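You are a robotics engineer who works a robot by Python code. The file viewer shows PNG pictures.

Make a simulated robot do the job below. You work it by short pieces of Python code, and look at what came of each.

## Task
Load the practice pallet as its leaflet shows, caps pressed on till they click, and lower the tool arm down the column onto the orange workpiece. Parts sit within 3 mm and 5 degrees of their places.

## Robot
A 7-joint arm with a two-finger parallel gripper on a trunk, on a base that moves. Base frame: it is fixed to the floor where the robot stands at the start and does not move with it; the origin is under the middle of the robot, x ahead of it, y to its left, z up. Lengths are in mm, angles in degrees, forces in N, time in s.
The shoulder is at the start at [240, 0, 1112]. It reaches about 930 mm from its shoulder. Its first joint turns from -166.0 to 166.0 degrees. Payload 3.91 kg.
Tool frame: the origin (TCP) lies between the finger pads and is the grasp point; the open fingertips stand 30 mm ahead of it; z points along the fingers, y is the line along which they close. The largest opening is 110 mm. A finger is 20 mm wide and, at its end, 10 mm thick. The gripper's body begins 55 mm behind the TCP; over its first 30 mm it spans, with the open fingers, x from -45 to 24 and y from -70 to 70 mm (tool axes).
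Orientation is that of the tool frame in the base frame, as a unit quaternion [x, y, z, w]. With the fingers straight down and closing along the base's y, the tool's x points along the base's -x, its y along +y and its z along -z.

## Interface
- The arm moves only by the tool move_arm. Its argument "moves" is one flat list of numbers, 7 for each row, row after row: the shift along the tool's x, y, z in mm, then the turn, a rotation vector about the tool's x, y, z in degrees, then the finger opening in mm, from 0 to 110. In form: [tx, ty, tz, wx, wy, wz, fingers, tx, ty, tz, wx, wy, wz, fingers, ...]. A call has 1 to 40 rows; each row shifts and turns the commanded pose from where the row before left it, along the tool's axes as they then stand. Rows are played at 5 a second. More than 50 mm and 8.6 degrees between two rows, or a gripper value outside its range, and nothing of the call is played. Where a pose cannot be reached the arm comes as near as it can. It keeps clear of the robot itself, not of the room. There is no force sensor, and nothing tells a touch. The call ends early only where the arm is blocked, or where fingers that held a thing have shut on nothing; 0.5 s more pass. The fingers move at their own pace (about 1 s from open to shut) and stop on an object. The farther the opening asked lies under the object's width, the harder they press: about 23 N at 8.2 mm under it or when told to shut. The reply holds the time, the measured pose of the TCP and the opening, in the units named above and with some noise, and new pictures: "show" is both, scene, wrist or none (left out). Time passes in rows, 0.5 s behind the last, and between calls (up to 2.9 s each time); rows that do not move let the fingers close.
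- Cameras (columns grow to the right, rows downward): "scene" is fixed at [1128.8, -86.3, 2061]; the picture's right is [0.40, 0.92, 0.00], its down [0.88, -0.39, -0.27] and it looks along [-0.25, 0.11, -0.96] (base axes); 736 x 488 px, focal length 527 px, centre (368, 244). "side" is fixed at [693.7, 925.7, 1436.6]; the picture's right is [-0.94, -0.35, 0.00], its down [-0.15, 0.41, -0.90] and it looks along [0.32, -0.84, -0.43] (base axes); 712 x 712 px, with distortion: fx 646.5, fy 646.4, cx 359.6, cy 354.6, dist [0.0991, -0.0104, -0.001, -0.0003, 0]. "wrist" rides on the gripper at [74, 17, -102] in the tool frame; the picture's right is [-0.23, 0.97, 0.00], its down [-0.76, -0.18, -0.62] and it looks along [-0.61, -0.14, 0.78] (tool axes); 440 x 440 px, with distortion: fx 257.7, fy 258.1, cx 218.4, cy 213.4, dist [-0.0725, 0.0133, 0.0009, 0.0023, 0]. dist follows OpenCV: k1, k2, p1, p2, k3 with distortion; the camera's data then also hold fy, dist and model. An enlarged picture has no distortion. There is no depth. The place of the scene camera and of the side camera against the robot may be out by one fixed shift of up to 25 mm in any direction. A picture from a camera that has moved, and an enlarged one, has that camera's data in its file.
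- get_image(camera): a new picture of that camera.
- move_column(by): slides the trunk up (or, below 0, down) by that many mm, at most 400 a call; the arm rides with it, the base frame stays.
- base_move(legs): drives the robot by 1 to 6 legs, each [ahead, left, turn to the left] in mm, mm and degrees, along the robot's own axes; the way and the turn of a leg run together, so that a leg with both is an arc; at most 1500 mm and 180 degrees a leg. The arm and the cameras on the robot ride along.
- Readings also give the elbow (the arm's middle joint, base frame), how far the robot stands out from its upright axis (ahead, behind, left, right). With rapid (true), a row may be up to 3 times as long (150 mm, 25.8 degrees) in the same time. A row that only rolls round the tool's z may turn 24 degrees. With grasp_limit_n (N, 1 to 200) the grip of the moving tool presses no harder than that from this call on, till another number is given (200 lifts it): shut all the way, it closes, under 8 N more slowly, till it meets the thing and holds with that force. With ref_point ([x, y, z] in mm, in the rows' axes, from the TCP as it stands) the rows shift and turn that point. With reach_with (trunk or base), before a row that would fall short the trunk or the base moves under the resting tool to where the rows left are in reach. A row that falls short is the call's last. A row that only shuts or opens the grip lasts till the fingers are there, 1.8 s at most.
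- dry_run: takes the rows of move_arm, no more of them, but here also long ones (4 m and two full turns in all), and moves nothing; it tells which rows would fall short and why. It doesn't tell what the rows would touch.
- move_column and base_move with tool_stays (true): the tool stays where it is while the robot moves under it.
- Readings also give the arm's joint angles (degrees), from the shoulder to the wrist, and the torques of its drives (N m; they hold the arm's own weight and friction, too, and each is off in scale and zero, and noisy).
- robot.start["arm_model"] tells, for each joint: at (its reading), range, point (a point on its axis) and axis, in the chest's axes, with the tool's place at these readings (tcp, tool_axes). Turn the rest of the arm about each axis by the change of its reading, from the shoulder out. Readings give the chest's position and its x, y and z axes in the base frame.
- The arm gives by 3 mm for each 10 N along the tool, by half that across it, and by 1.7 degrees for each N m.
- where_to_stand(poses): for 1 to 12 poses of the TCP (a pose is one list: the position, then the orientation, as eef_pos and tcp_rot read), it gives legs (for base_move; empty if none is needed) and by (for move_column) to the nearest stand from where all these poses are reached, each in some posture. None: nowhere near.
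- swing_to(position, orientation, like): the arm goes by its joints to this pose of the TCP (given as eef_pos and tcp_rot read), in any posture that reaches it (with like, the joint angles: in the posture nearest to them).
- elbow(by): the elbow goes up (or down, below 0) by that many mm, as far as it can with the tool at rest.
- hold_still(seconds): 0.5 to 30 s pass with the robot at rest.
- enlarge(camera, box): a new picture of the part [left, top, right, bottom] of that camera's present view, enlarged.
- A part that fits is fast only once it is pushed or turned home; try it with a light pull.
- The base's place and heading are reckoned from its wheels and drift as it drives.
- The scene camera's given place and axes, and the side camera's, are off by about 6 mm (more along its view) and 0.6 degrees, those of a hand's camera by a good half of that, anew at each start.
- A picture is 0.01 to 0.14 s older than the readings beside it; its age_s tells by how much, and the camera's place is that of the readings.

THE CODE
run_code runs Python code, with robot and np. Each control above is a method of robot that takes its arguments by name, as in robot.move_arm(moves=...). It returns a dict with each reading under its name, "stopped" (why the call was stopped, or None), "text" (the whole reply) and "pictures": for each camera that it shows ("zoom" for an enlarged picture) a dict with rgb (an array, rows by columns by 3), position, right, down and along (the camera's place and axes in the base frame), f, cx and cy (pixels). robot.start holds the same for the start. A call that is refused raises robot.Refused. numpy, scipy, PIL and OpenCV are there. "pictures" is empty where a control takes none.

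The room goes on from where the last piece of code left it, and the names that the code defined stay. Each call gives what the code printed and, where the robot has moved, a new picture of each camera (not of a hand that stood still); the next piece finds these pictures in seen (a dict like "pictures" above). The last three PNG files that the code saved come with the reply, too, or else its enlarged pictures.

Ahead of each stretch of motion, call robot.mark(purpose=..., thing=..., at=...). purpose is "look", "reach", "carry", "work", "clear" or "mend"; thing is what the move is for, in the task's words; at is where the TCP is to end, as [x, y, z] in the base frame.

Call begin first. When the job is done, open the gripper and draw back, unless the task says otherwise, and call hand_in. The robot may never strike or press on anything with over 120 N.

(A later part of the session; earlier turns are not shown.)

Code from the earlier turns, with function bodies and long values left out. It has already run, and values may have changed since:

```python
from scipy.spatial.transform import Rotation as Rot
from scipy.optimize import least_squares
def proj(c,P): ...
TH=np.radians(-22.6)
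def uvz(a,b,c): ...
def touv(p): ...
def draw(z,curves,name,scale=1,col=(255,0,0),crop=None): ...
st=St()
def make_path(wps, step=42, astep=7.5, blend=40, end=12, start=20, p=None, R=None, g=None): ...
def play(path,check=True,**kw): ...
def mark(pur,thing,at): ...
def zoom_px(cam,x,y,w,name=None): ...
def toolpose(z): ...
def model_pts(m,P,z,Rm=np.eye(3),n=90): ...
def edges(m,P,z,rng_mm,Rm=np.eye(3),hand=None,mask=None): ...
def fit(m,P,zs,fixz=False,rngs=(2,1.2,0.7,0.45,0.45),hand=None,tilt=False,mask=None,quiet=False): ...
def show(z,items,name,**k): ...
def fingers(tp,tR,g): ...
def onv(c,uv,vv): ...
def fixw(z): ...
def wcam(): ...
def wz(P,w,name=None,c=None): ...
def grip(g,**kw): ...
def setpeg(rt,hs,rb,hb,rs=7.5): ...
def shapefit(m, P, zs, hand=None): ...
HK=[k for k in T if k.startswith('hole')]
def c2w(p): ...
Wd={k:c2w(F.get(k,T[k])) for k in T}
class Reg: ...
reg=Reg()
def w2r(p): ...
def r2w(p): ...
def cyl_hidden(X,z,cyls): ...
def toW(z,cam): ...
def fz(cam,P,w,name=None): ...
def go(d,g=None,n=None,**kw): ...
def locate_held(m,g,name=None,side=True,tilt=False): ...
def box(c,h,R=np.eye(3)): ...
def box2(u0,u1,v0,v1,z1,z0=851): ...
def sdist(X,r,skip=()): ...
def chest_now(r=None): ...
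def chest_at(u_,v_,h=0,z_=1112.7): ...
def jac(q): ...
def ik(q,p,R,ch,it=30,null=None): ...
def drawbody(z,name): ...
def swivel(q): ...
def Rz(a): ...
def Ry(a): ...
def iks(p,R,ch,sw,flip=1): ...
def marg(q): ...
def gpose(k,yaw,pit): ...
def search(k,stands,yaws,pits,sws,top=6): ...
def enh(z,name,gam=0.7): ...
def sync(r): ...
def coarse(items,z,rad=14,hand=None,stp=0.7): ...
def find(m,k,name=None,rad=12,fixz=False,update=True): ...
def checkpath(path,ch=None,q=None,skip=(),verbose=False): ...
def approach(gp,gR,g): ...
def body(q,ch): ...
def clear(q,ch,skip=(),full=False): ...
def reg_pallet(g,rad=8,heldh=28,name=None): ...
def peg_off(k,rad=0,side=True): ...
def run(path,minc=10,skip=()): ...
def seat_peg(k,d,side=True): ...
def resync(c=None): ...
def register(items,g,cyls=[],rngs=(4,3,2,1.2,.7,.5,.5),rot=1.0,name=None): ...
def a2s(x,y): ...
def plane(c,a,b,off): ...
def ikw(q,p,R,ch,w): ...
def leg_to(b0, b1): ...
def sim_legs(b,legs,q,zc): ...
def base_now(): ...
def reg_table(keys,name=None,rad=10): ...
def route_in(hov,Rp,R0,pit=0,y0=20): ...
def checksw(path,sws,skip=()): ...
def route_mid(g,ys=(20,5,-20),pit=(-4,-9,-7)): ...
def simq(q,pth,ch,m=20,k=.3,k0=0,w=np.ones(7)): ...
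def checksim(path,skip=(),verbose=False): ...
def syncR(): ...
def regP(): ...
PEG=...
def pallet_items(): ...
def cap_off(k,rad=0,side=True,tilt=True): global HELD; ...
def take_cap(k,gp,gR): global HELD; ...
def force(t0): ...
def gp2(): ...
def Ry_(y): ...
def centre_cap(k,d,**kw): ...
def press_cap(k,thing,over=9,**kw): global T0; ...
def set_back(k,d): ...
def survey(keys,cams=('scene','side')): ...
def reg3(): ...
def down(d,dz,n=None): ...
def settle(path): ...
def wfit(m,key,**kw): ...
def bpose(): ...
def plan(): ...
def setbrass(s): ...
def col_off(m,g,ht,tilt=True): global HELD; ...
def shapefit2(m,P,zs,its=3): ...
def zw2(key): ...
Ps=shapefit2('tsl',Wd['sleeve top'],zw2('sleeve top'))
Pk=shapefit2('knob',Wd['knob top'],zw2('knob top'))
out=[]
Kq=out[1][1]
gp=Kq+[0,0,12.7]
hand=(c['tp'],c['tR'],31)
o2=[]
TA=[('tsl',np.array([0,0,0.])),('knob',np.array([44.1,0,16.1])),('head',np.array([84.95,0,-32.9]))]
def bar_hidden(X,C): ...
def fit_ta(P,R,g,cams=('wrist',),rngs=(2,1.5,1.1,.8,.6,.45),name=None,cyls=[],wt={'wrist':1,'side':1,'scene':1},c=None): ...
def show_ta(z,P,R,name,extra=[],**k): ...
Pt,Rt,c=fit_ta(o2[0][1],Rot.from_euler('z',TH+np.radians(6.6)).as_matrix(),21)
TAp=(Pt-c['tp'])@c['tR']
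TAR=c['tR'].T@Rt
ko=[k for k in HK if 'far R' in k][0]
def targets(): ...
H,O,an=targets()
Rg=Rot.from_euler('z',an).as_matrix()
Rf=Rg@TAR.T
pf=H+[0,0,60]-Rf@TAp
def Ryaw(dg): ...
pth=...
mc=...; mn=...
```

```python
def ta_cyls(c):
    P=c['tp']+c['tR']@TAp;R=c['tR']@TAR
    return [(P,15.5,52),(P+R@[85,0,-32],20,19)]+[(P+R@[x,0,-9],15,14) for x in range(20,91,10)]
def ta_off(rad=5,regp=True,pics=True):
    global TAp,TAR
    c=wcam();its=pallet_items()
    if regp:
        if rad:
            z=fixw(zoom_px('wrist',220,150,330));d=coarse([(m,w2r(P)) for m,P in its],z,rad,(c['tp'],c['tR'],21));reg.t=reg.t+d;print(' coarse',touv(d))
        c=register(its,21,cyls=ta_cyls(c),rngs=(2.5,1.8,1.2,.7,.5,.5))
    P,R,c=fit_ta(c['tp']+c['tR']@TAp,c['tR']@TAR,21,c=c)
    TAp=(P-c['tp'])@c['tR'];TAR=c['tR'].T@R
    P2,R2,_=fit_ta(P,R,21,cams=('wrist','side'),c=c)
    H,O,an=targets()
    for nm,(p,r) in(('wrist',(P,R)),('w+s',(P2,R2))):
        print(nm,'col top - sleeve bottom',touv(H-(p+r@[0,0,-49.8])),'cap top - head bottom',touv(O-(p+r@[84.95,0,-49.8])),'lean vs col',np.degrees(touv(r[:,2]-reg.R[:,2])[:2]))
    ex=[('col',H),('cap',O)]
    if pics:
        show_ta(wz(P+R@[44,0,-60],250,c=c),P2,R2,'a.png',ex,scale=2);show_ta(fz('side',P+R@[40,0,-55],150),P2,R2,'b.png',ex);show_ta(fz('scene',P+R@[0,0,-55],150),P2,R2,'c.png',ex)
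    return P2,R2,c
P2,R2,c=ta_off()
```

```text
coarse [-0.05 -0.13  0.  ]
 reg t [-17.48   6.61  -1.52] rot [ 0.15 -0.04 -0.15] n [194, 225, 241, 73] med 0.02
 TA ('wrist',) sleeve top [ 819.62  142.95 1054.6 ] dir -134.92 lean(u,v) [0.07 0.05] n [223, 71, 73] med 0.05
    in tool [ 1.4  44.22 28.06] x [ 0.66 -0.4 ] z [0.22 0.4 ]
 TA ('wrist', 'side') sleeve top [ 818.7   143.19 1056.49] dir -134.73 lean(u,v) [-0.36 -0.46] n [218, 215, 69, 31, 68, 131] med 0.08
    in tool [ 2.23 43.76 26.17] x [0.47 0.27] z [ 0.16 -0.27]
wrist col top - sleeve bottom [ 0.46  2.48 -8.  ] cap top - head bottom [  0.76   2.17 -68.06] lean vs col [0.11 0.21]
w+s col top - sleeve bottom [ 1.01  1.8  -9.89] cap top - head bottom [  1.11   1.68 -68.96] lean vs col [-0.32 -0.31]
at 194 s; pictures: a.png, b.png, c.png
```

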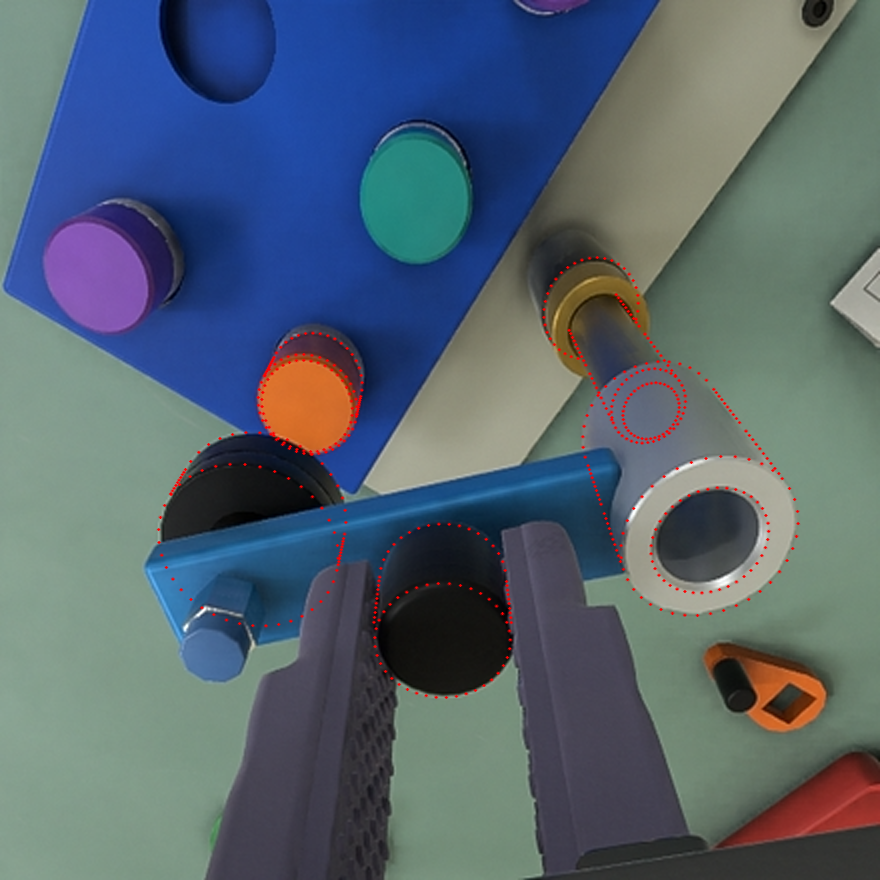

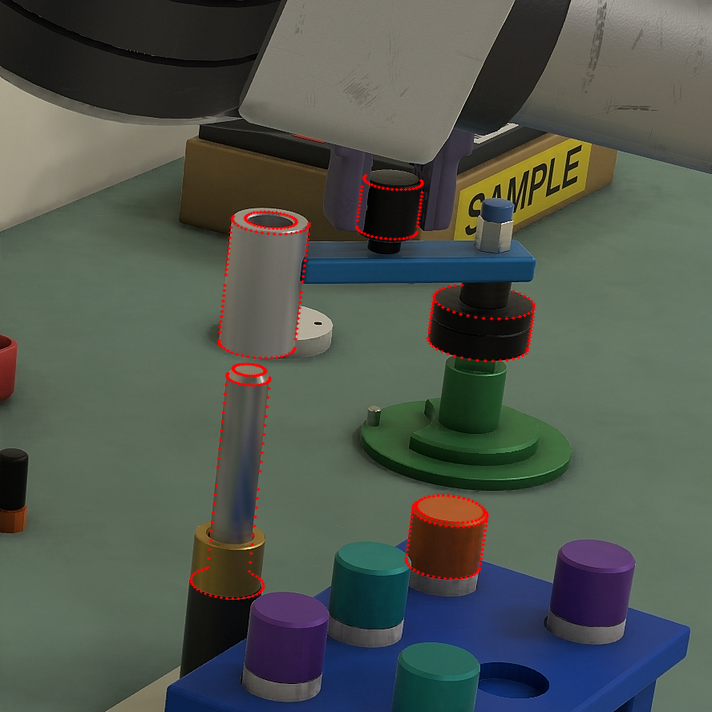

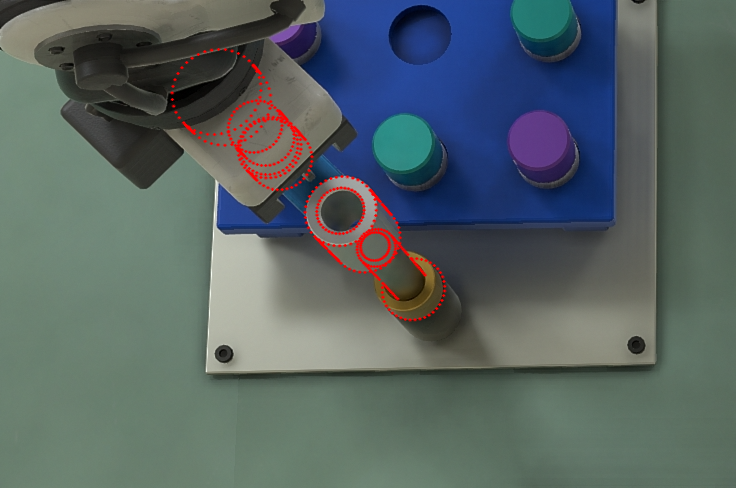

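```python
def fixed_off(P):
    H,O,an=targets()
    Hs=fit('col',H,[fz(cm,H-[0,0,30],110) for cm in('side','scene')],rngs=(1.2,.8,.6,.5),quiet=True)
    S=fit('tsl',P,[fz(cm,P-[0,0,25],80) for cm in('side','scene')],rngs=(1.5,1.2,.8,.6,.5),quiet=True)
    print('fixed cams: col shift',touv(Hs-H),'col top - sleeve bottom',touv(Hs-S+[0,0,49.8]));return Hs-S+[0,0,49.8]
d1=fixed_off(P2);H,O,an=targets();d2=H-(P2+R2@[0,0,-49.8])
d=(d1+d2)/2;print(touv(d))
if np.linalg.norm((d1-d2)[:2])<1.2:
    st.p=c['tp'].copy()
    down(d,-d[2]-2.5)
    T0=np.array(st.last['joint torques'])
    P2,R2,c=ta_off(3);d1=fixed_off(P2)
```

```text
fixed cams: col shift [ 0.34 -0.21  0.02] col top - sleeve bottom [  1.71   1.57 -10.  ]
[ 1.36  1.68 -9.95]
t 194.4 stopped None tcp uv [ 791.54  111.23 1076.3 ] err [ 0.44 -0.57  1.33] [-0.15 -0.02  0.01] open 21.1
  q [-29.9, 101.3, 75.7, 126.6, 72.5, 94.7, 144.5] elbow [ 698.24  458.43 1243.1 ] chest [ 343.52  181.77 1163.9 ] tq [0.72, 13.05, -8.53, -2.8, 0.09, -0.12, -0.04]
 coarse [-0.38  0.38  0.  ]
 reg t [-17.62   7.31  -1.86] rot [ 0.04 -0.03 -0.29] n [175, 231, 240, 75] med 0.02
 TA ('wrist',) sleeve top [ 820.76  145.65 1047.64] dir -135.02 lean(u,v) [0.05 0.09] n [221, 72, 74] med 0.05
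    in tool [ 1.37 44.24 28.1 ] x [ 0.66 -0.42] z [0.19 0.42]
 TA ('wrist', 'side') sleeve top [ 819.74  146.08 1050.12] dir -134.69 lean(u,v) [-0.45 -0.41] n [192, 212, 65, 38, 60, 131] med 0.10
    in tool [ 2.4  43.84 25.63] x [0.33 0.29] z [ 0.2  -0.29]
wrist col top - sleeve bottom [-0.81  0.47 -1.41] cap top - head bottom [ -0.57   0.09 -61.36] lean vs col [0.08 0.13]
w+s col top - sleeve bottom [-0.23 -0.39 -3.88] cap top - head bottom [ -0.33  -0.44 -62.79] lean vs col [-0.42 -0.37]
fixed cams: col shift [ 0.33 -0.31  0.03] col top - sleeve bottom [ 0.28 -0.61 -3.85]
at 194 s; pictures: scene, wrist, side, a.png, b.png, c.png
```

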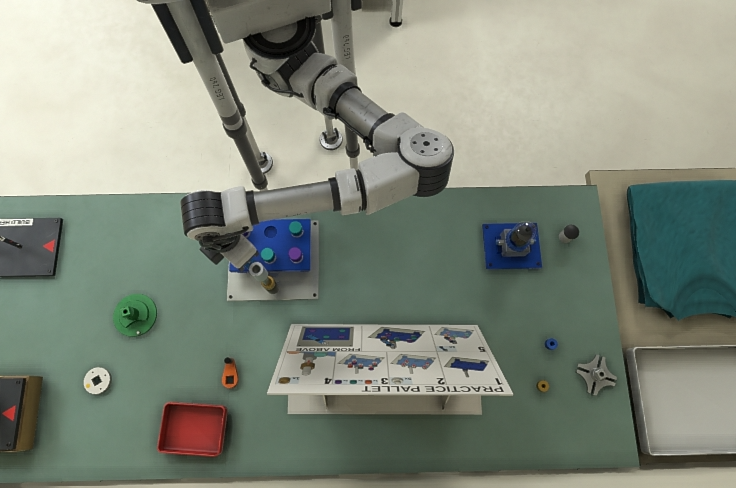

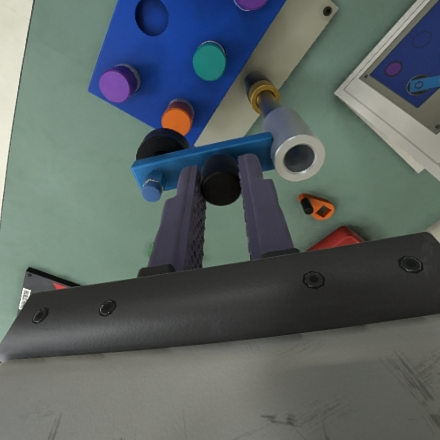

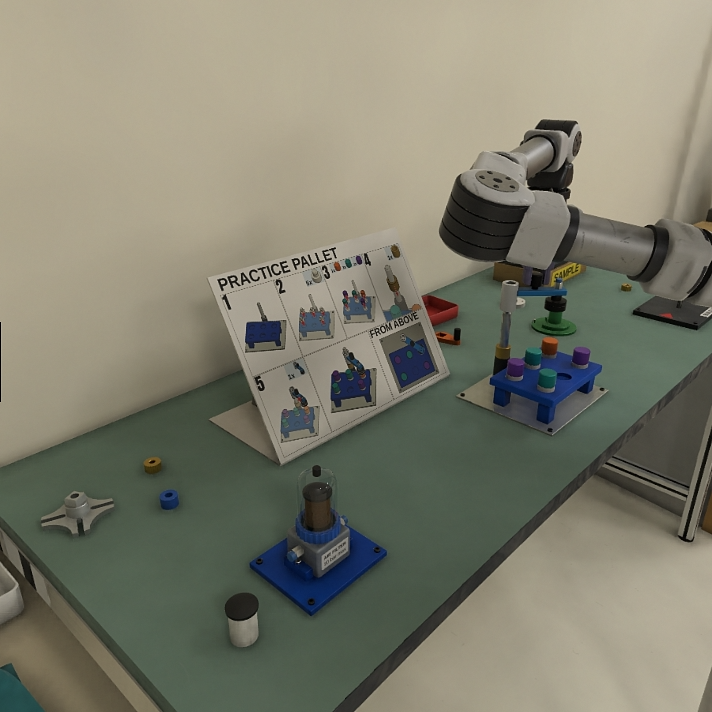

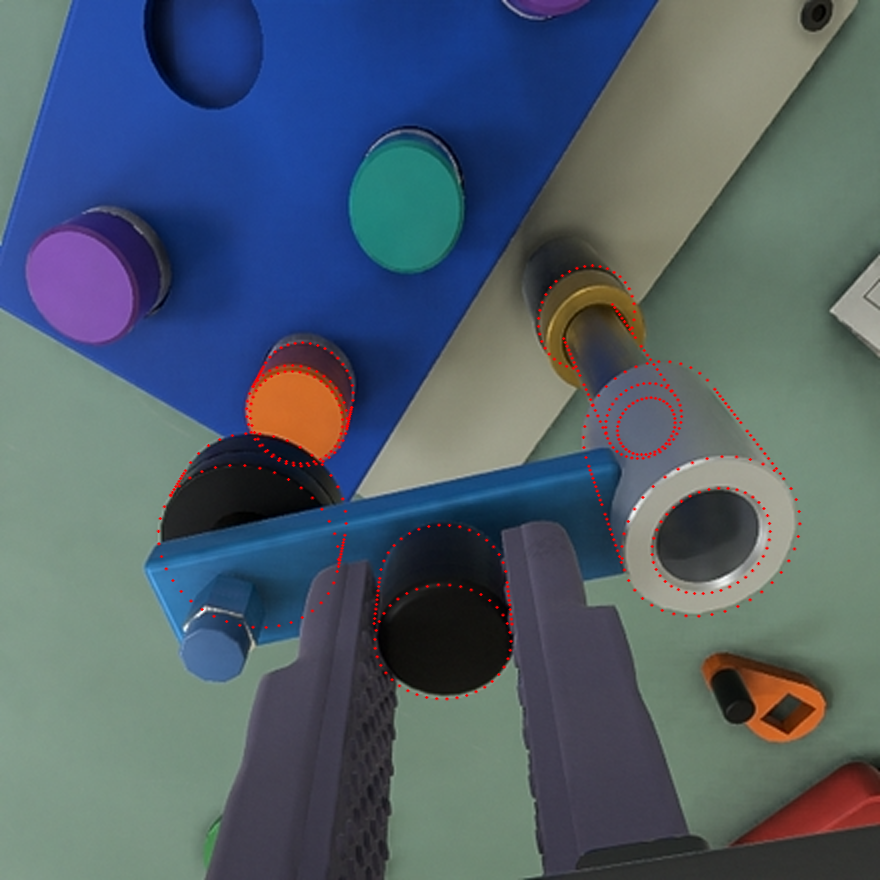

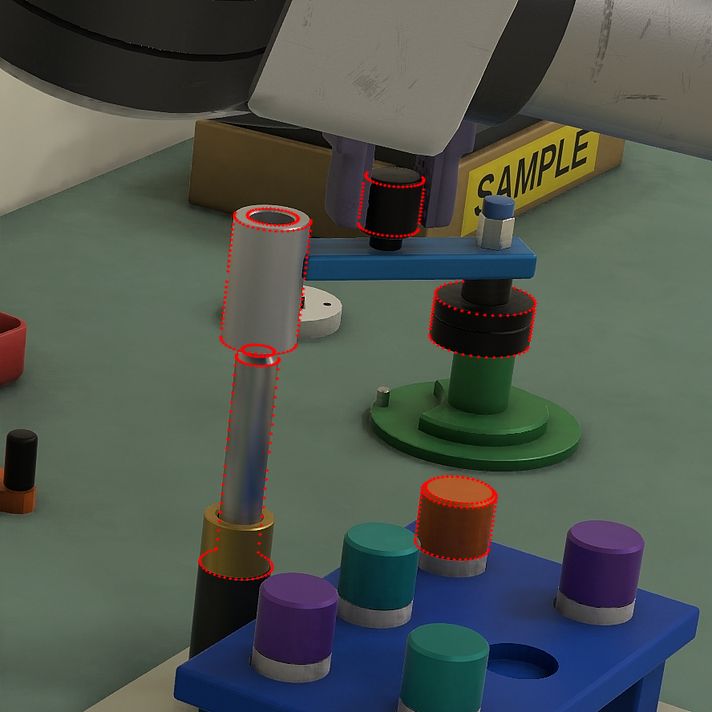

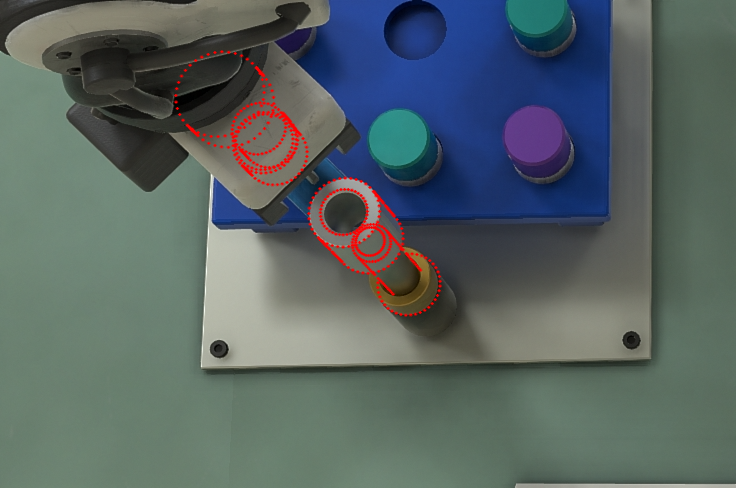

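```python
st.p=c['tp'].copy()
down(uvz(0.1,-0.3,0),32)
force(T0)
P2,R2,c=ta_off(3);d1=fixed_off(P2)
```

```text
t 196.3 stopped None tcp uv [ 790.22  112.3  1044.7 ] err [-0.64 -0.3   1.21] [-0.13  0.09  0.01] open 21.1
  q [-30.0, 99.2, 79.7, 128.1, 76.5, 92.6, 144.0] elbow [ 697.23  458.01 1229.  ] chest [ 343.43  181.73 1163.9 ] tq [0.12, 13.28, -8.84, -2.62, 0.16, 0.14, 0.0]
  force by the hand (u,v,z) [-0.65  1.49  1.52]
 coarse [ 0.81 -0.64  0.  ]
 reg t [-16.96   6.35  -3.03] rot [ 0.03 -0.02 -0.26] n [129, 222, 240, 71] med 0.01
 TA ('wrist',) sleeve top [ 821.38  144.74 1015.46] dir -134.93 lean(u,v) [0.04 0.1 ] n [214, 72, 74] med 0.05
    in tool [ 1.39 44.21 28.1 ] x [ 0.64 -0.4 ] z [0.19 0.4 ]
 TA ('wrist', 'side') sleeve top [ 820.77  145.05 1016.73] dir -134.53 lean(u,v) [-0.09  0.32] n [209, 117, 68, 40, 46, 113] med 0.09
    in tool [ 2.04 44.01 26.82] x [ 0.25 -0.46] z [0.43 0.47]
wrist col top - sleeve bottom [-0.77  0.49 29.59] cap top - head bottom [ -0.6    0.16 -30.33] lean vs col [0.06 0.13]
w+s col top - sleeve bottom [-0.27  0.38 28.32] cap top - head bottom [ -0.52   0.46 -31.71] lean vs col [-0.07  0.35]
fixed cams: col shift [ 0.06 -0.06  0.46] col top - sleeve bottom [-0.   -0.3  27.07]
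at 196 s; pictures: scene, wrist, side, a.png, b.png, c.png
```

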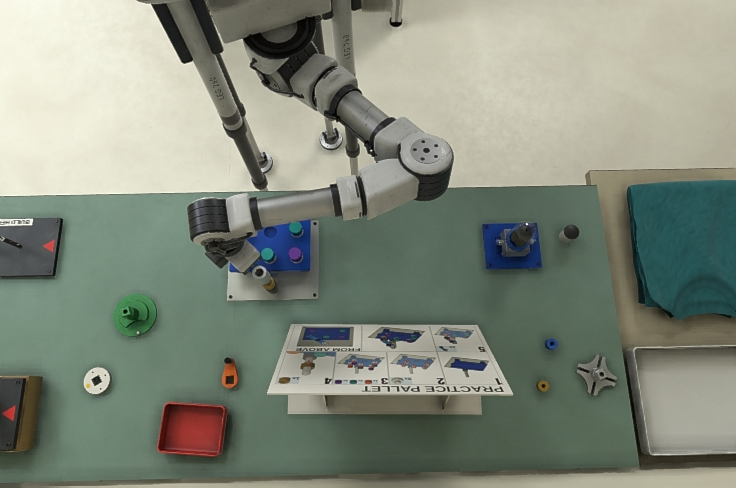

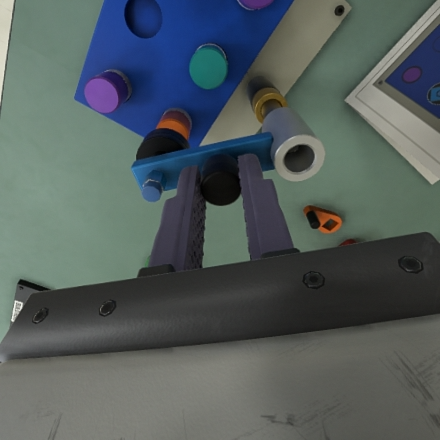

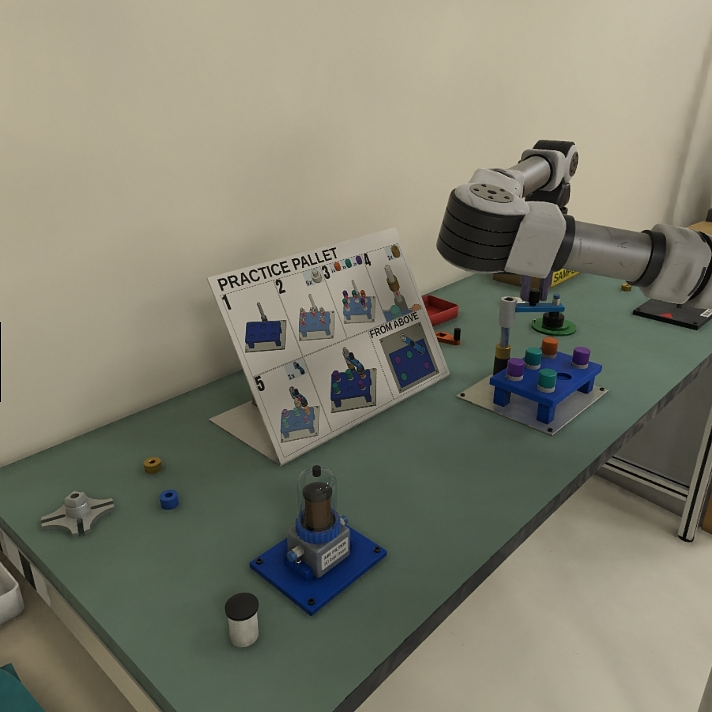

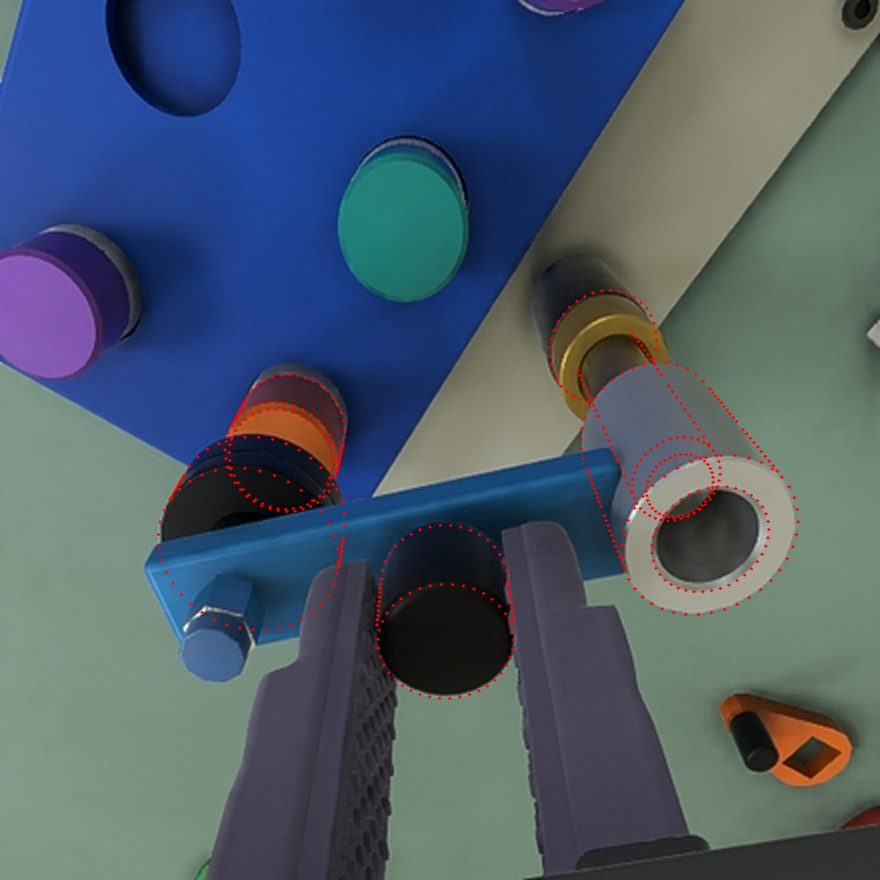

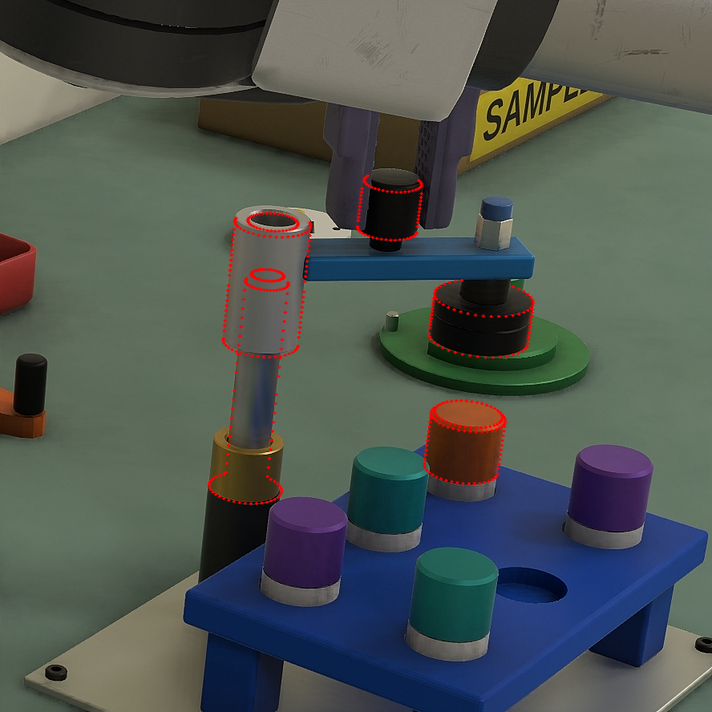

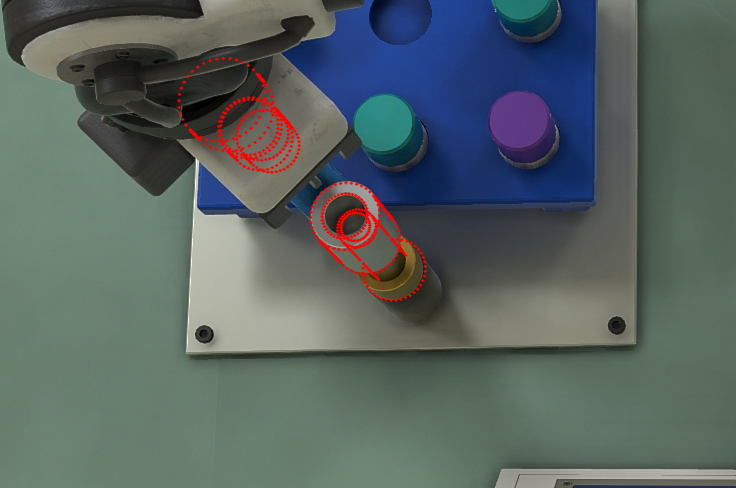

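```python
st.p=c['tp'].copy()
down(uvz(-0.2,0.1,0),29,n=5)
force(T0);T1=np.array(st.last['joint torques'])
P2,R2,c=ta_off(3);d1=fixed_off(P2)
fz('side',P2+R2@[42,0,-45],140,'c.png');
```

```text
t 197.7 stopped None tcp uv [ 790.58  111.7  1016.7 ] err [-0.67 -0.37  2.38] [-0.15 -0.02 -0.25] open 21.1
  q [-30.2, 97.4, 83.5, 129.4, 80.4, 90.5, 143.7] elbow [ 695.05  460.9  1215.4 ] chest [ 343.6   181.59 1163.9 ] tq [-0.3, 14.1, -7.72, -1.71, 0.01, 0.64, -0.16]
  force by the hand (u,v,z) [-2.88  4.1   1.2 ]
 coarse [ 0.81 -0.64  0.  ]
 reg t [-15.94   5.89  -2.37] rot [ 0.08  0.04 -0.17] n [30, 227, 239, 67] med 0.01
 TA ('wrist',) sleeve top [822.   144.57 987.63] dir -134.96 lean(u,v) [-0.03  0.17] n [214, 70, 74] med 0.04
    in tool [ 1.38 44.2  28.15] x [ 0.64 -0.37] z [0.18 0.37]
 TA ('wrist', 'side') sleeve top [821.53 144.81 988.87] dir -134.82 lean(u,v) [-0.49 -0.02] n [213, 206, 69, 39, 73, 124] med 0.09
    in tool [ 1.89 44.05 26.91] x [0.5  0.08] z [ 0.37 -0.08]
wrist col top - sleeve bottom [-0.34  0.31 57.98] cap top - head bottom [-0.11 -0.09 -1.93] lean vs col [-0.08  0.25]
w+s col top - sleeve bottom [-0.26 -0.09 56.74] cap top - head bottom [-0.18 -0.35 -2.5 ] lean vs col [-0.53  0.06]
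fixed cams: col shift [ 0.03 -0.09  0.11] col top - sleeve bottom [ 0.11 -0.32 56.76]
at 198 s; pictures: scene, wrist, side, a.png, b.png, c.png
```

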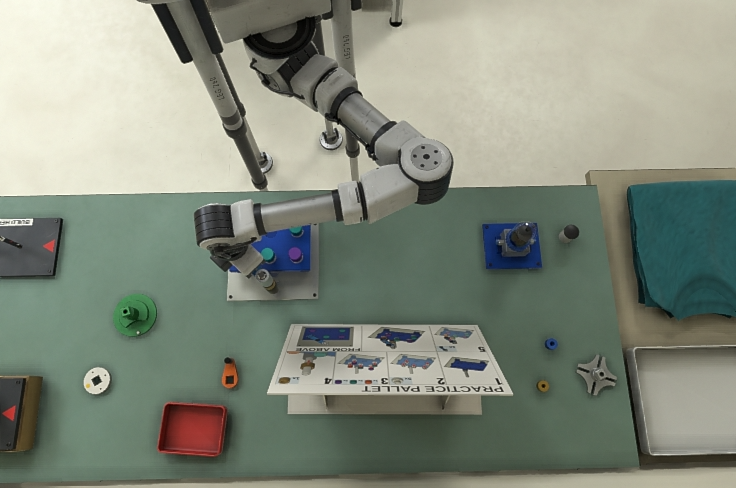

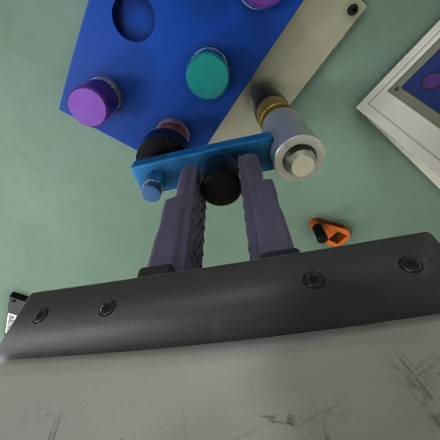

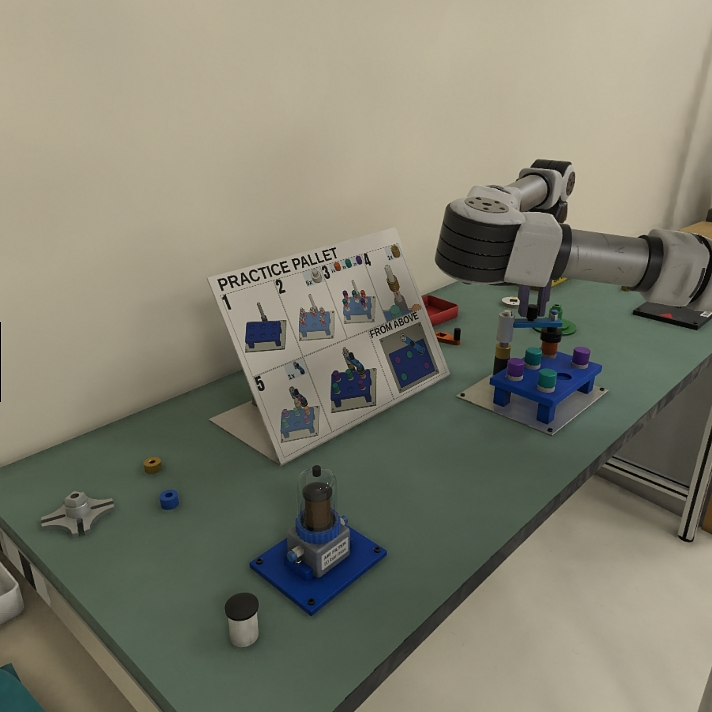

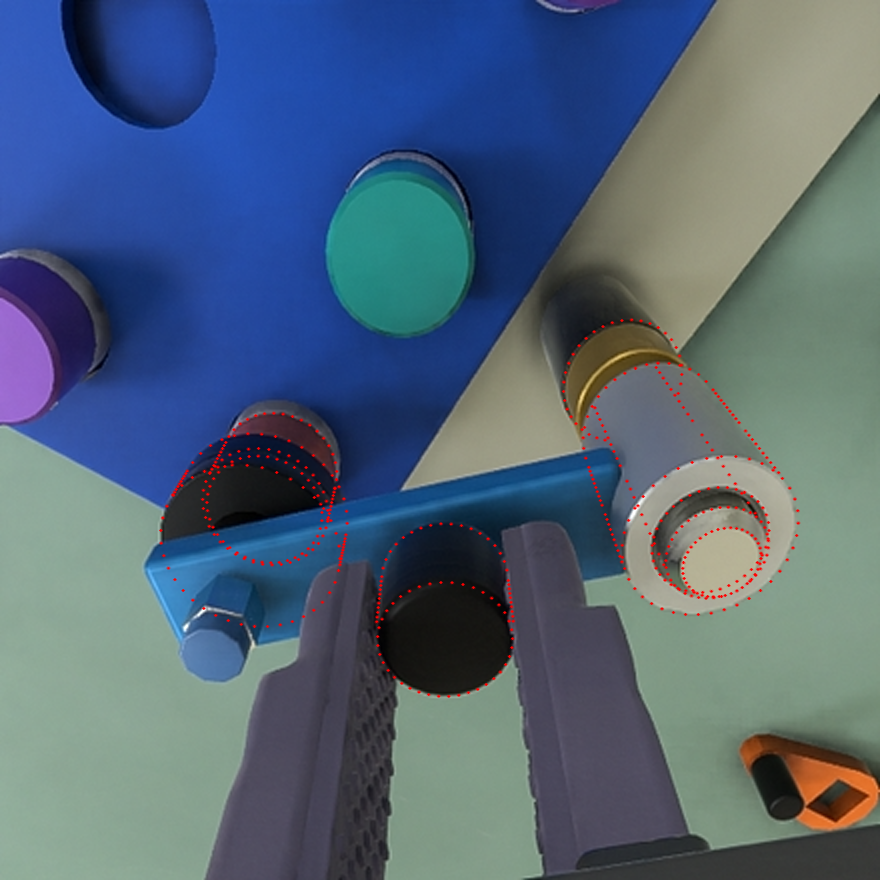

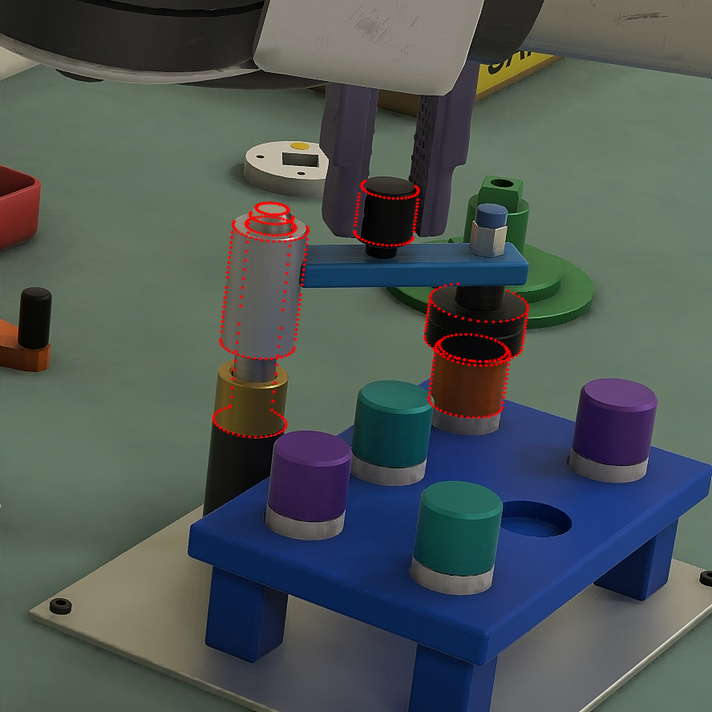

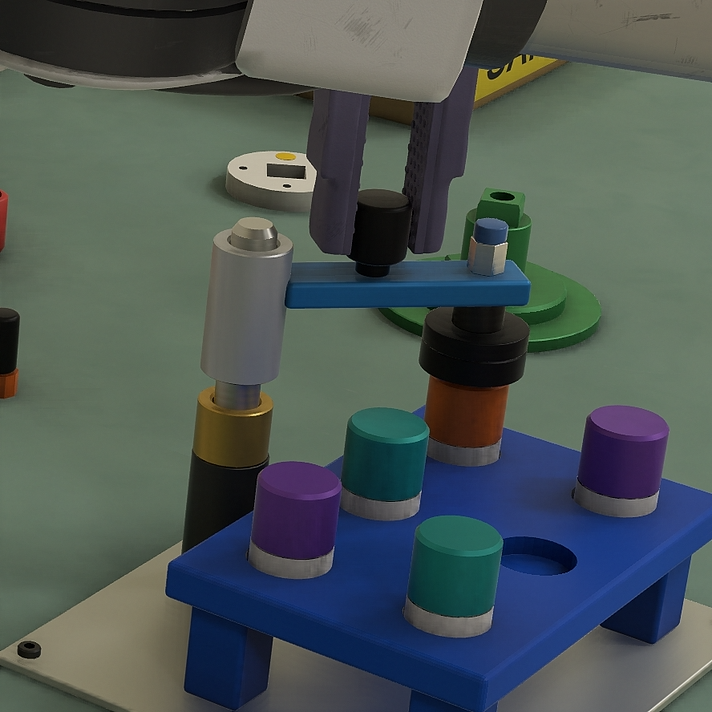

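```python
st.p=c['tp'].copy()
down(uvz(0.3,-0.45,0),13.6,n=4)
force(T0);force(T1)
P2,R2,c=ta_off(3);d1=fixed_off(P2)
fz('side',P2+R2@[42,0,-40],140,'c.png');
```

```text
t 198.7 stopped None tcp uv [ 790.94  111.63 1006.3 ] err [-1.38  0.2   4.33] [-0.13  0.09  0.01] open 21.1
  q [-29.7, 96.7, 85.3, 129.4, 81.9, 89.7, 143.3] elbow [ 697.01  460.63 1209.5 ] chest [ 343.22  181.97 1164.1 ] tq [0.16, 12.28, -7.44, -1.37, 0.0, -0.36, 0.04]
  force by the hand (u,v,z) [-2.47  0.82 -2.47]
  force by the hand (u,v,z) [ 0.41 -3.3  -3.81]
 coarse [-0.65  1.03  0.  ]
 reg t [-16.52   6.95  -1.79] rot [ 0.14 -0.11 -0.24] n [0, 217, 240, 65] med 0.02
 TA ('wrist',) sleeve top [821.59 144.54 976.17] dir -134.98 lean(u,v) [ 0.05 -0.01] n [187, 73, 74] med 0.05
    in tool [ 1.35 44.22 28.18] x [ 0.68 -0.37] z [0.21 0.38]
 TA ('wrist', 'side') sleeve top [821.11 144.82 977.63] dir -134.93 lean(u,v) [-0.58 -0.18] n [184, 194, 75, 37, 73, 127] med 0.10
    in tool [ 1.9  44.1  26.72] x [0.62 0.19] z [ 0.55 -0.19]
wrist col top - sleeve bottom [-0.67  1.05 70.26] cap top - head bottom [-0.34  0.76 10.23] lean vs col [0.16 0.13]
w+s col top - sleeve bottom [-0.75  0.62 68.8 ] cap top - head bottom [-0.47  0.39  9.6 ] lean vs col [-0.47 -0.04]
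fixed cams: col shift [ 0.04 -0.11  0.1 ] col top - sleeve bottom [-0.16  0.35 68.64]
at 199 s; pictures: scene, wrist, side, a.png, b.png, c.png
```

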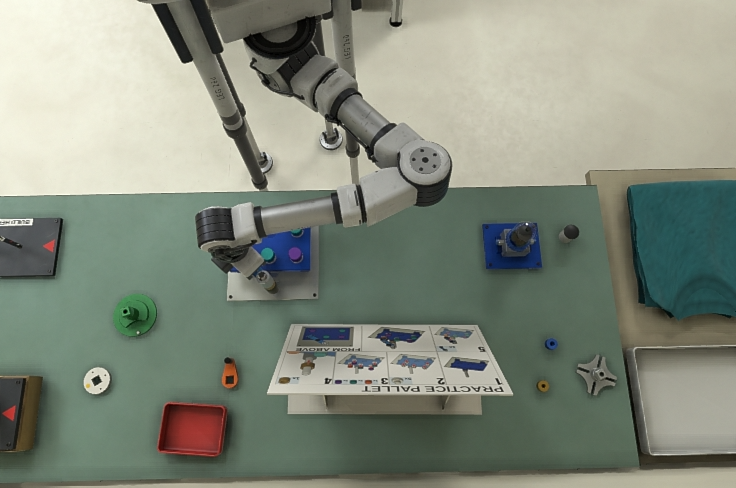

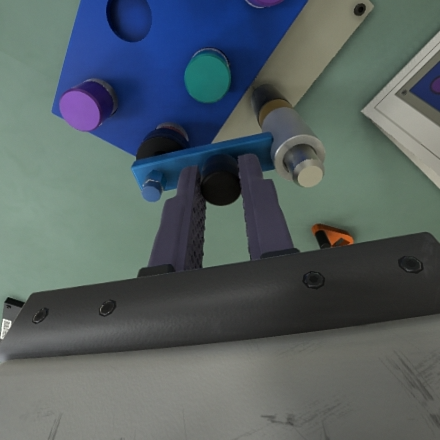

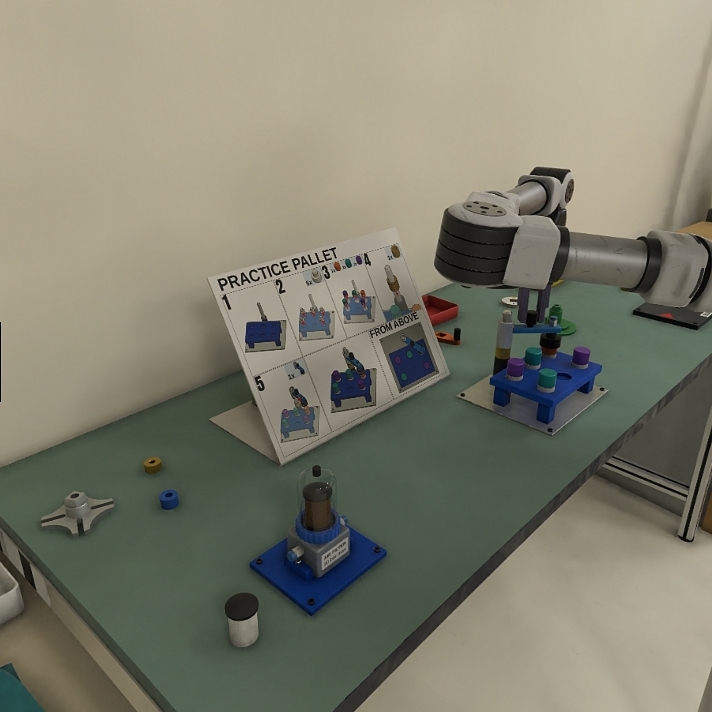

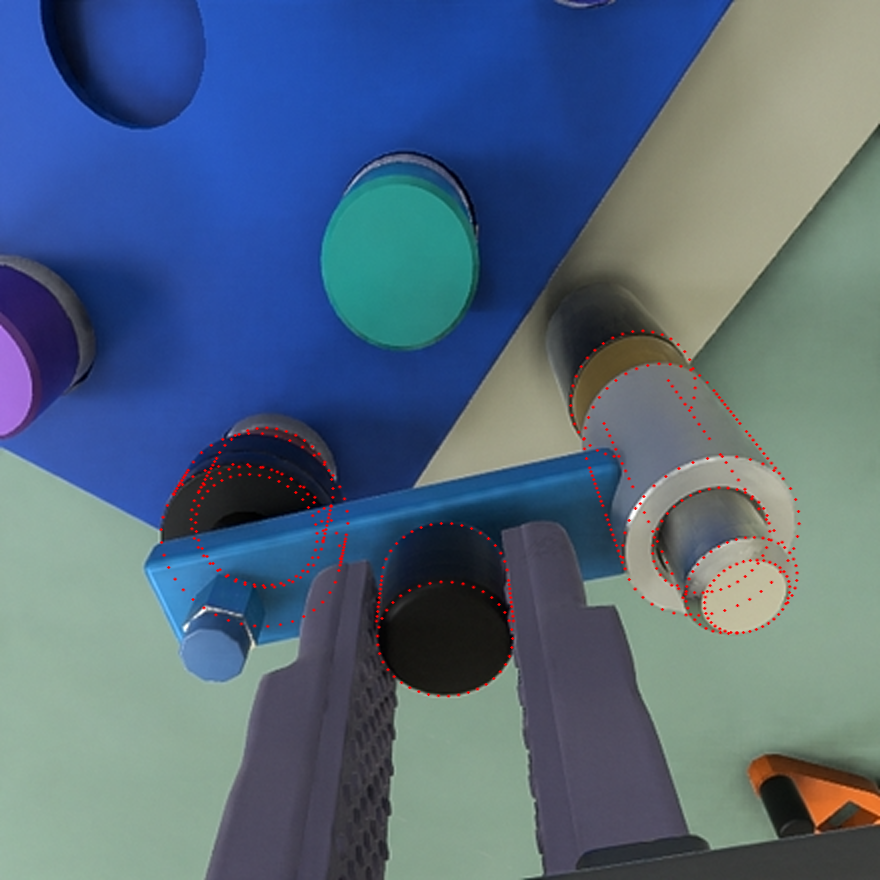

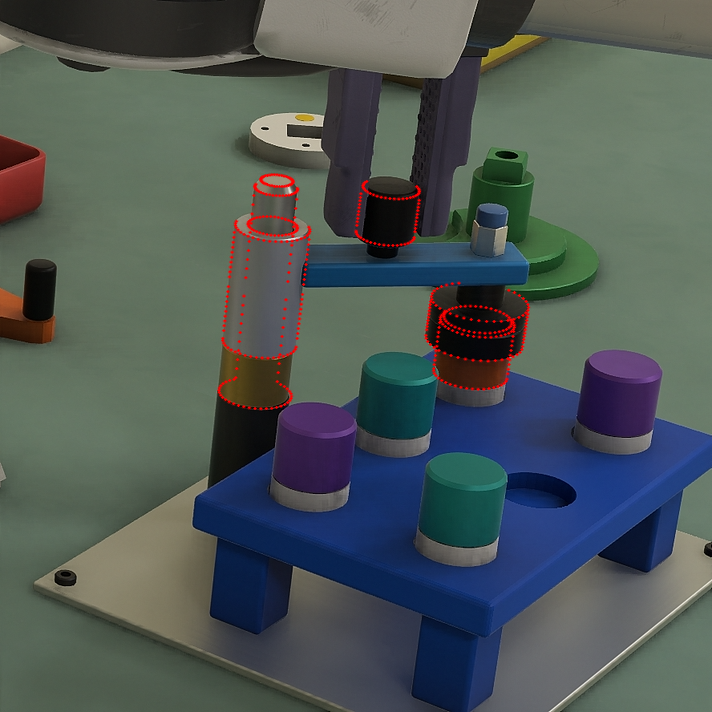

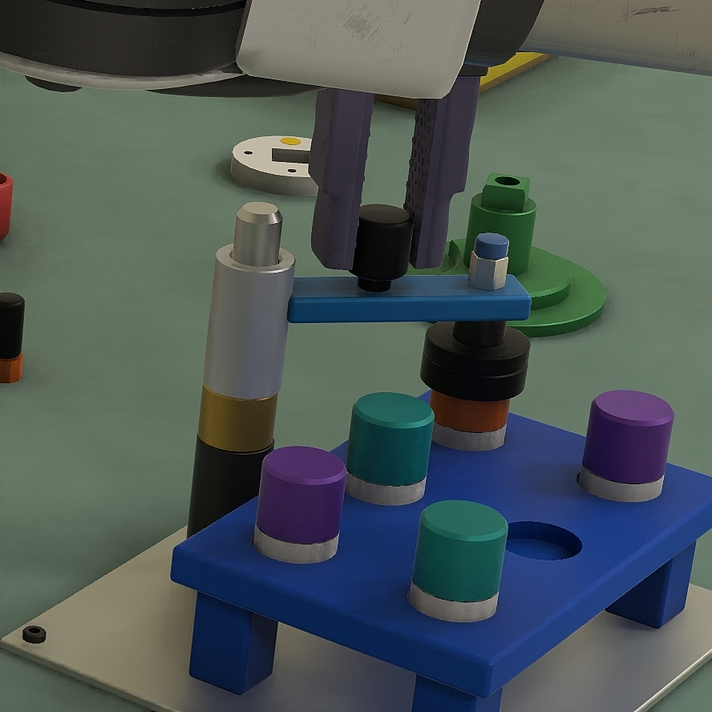

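```python
z=fz('side',P2+[0,0,-55],60);enh(z,'a.png',0.6)
z=fz('side',P2+R2@[85,0,-50],60);enh(z,'b.png',0.6)
z=zoom_px('side',351,372,60);enh(z,'c.png',0.7)
```

```text
at 199 s; pictures: a.png, b.png, c.png
```

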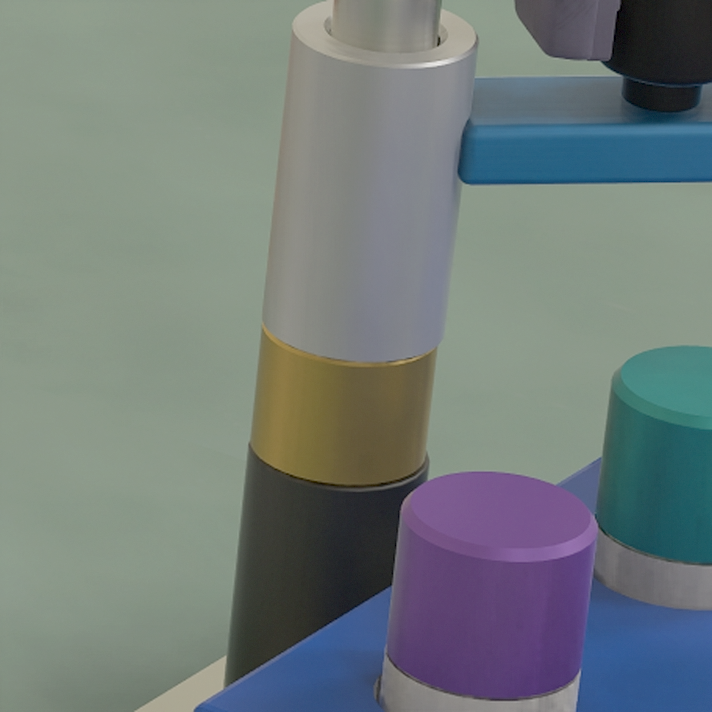

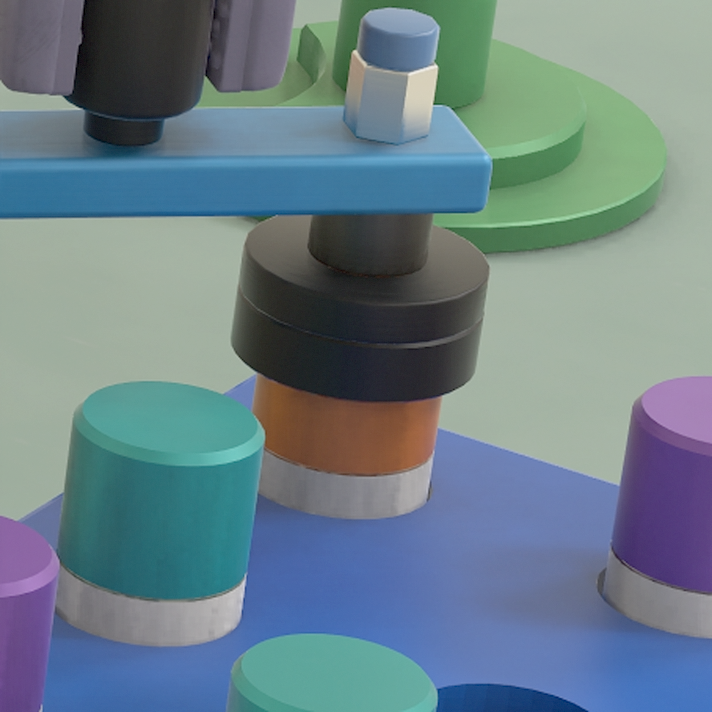

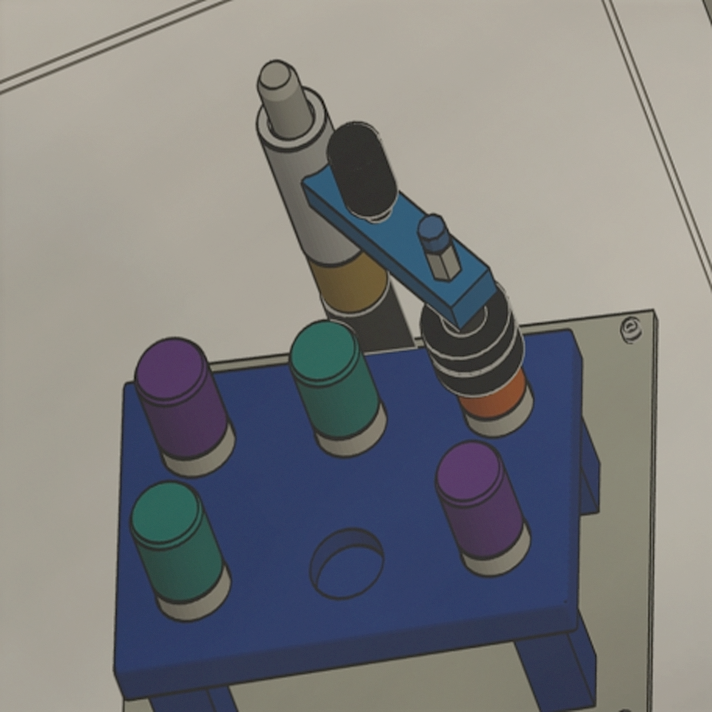

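```python
endp=uvz(755,280,1120)
mark('clear','tool arm',endp)
grip(31);syncR()
pth=make_path([(st.p+[0,0,85],st.R,31,35),(endp,Ryaw(30)@st.R,60)],start=12,end=20)
print([touv(p[0]).round().tolist() for p in pth])
assert checksim(pth,skip=('toolarm','column'))>20
run(settle(pth))
```

```text
t 199.5 stopped None tcp uv [ 788.92  112.3  1003.  ] err [-3.4   0.88  1.03] [-0.24  0.12  0.01] open 31.1
  q [-29.7, 96.5, 85.5, 129.5, 82.2, 89.6, 143.3] elbow [ 699.97  461.32 1203.6 ] chest [ 343.3   181.79 1163.9 ] tq [-0.18, 13.15, -8.14, -0.94, 0.09, 0.03, 0.03]
[[790.0, 112.0, 1013.0], [790.0, 112.0, 1033.0], [790.0, 113.0, 1064.0], [786.0, 132.0, 1090.0], [778.0, 168.0, 1098.0], [771.0, 204.0, 1105.0], [763.0, 239.0, 1112.0], [758.0, 265.0, 1117.0], [755.0, 280.0, 1120.0]]
rows 9 [(130, 'pallet', 'hand', 0), (145, 'leaf', 'finger', 0), (182, 'crank', 'finger', 0)] margin 15 end swivel 88
t 202.0 stopped None tcp uv [ 755.31  279.96 1119.2 ] err [ 0.31 -0.04 -0.8 ] [-0.12 -0.33  0.05] open 60.2
  q [-62.0, 104.3, 67.0, 131.3, 64.2, 97.0, 139.6] elbow [ 523.57  551.23 1265.8 ] chest [ 342.32  182.57 1163.9 ] tq [0.07, 11.54, -6.99, -3.05, -0.02, 0.12, 0.09]
  swivel 85.58412526213297
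at 202 s; pictures: scene, wrist, side
```

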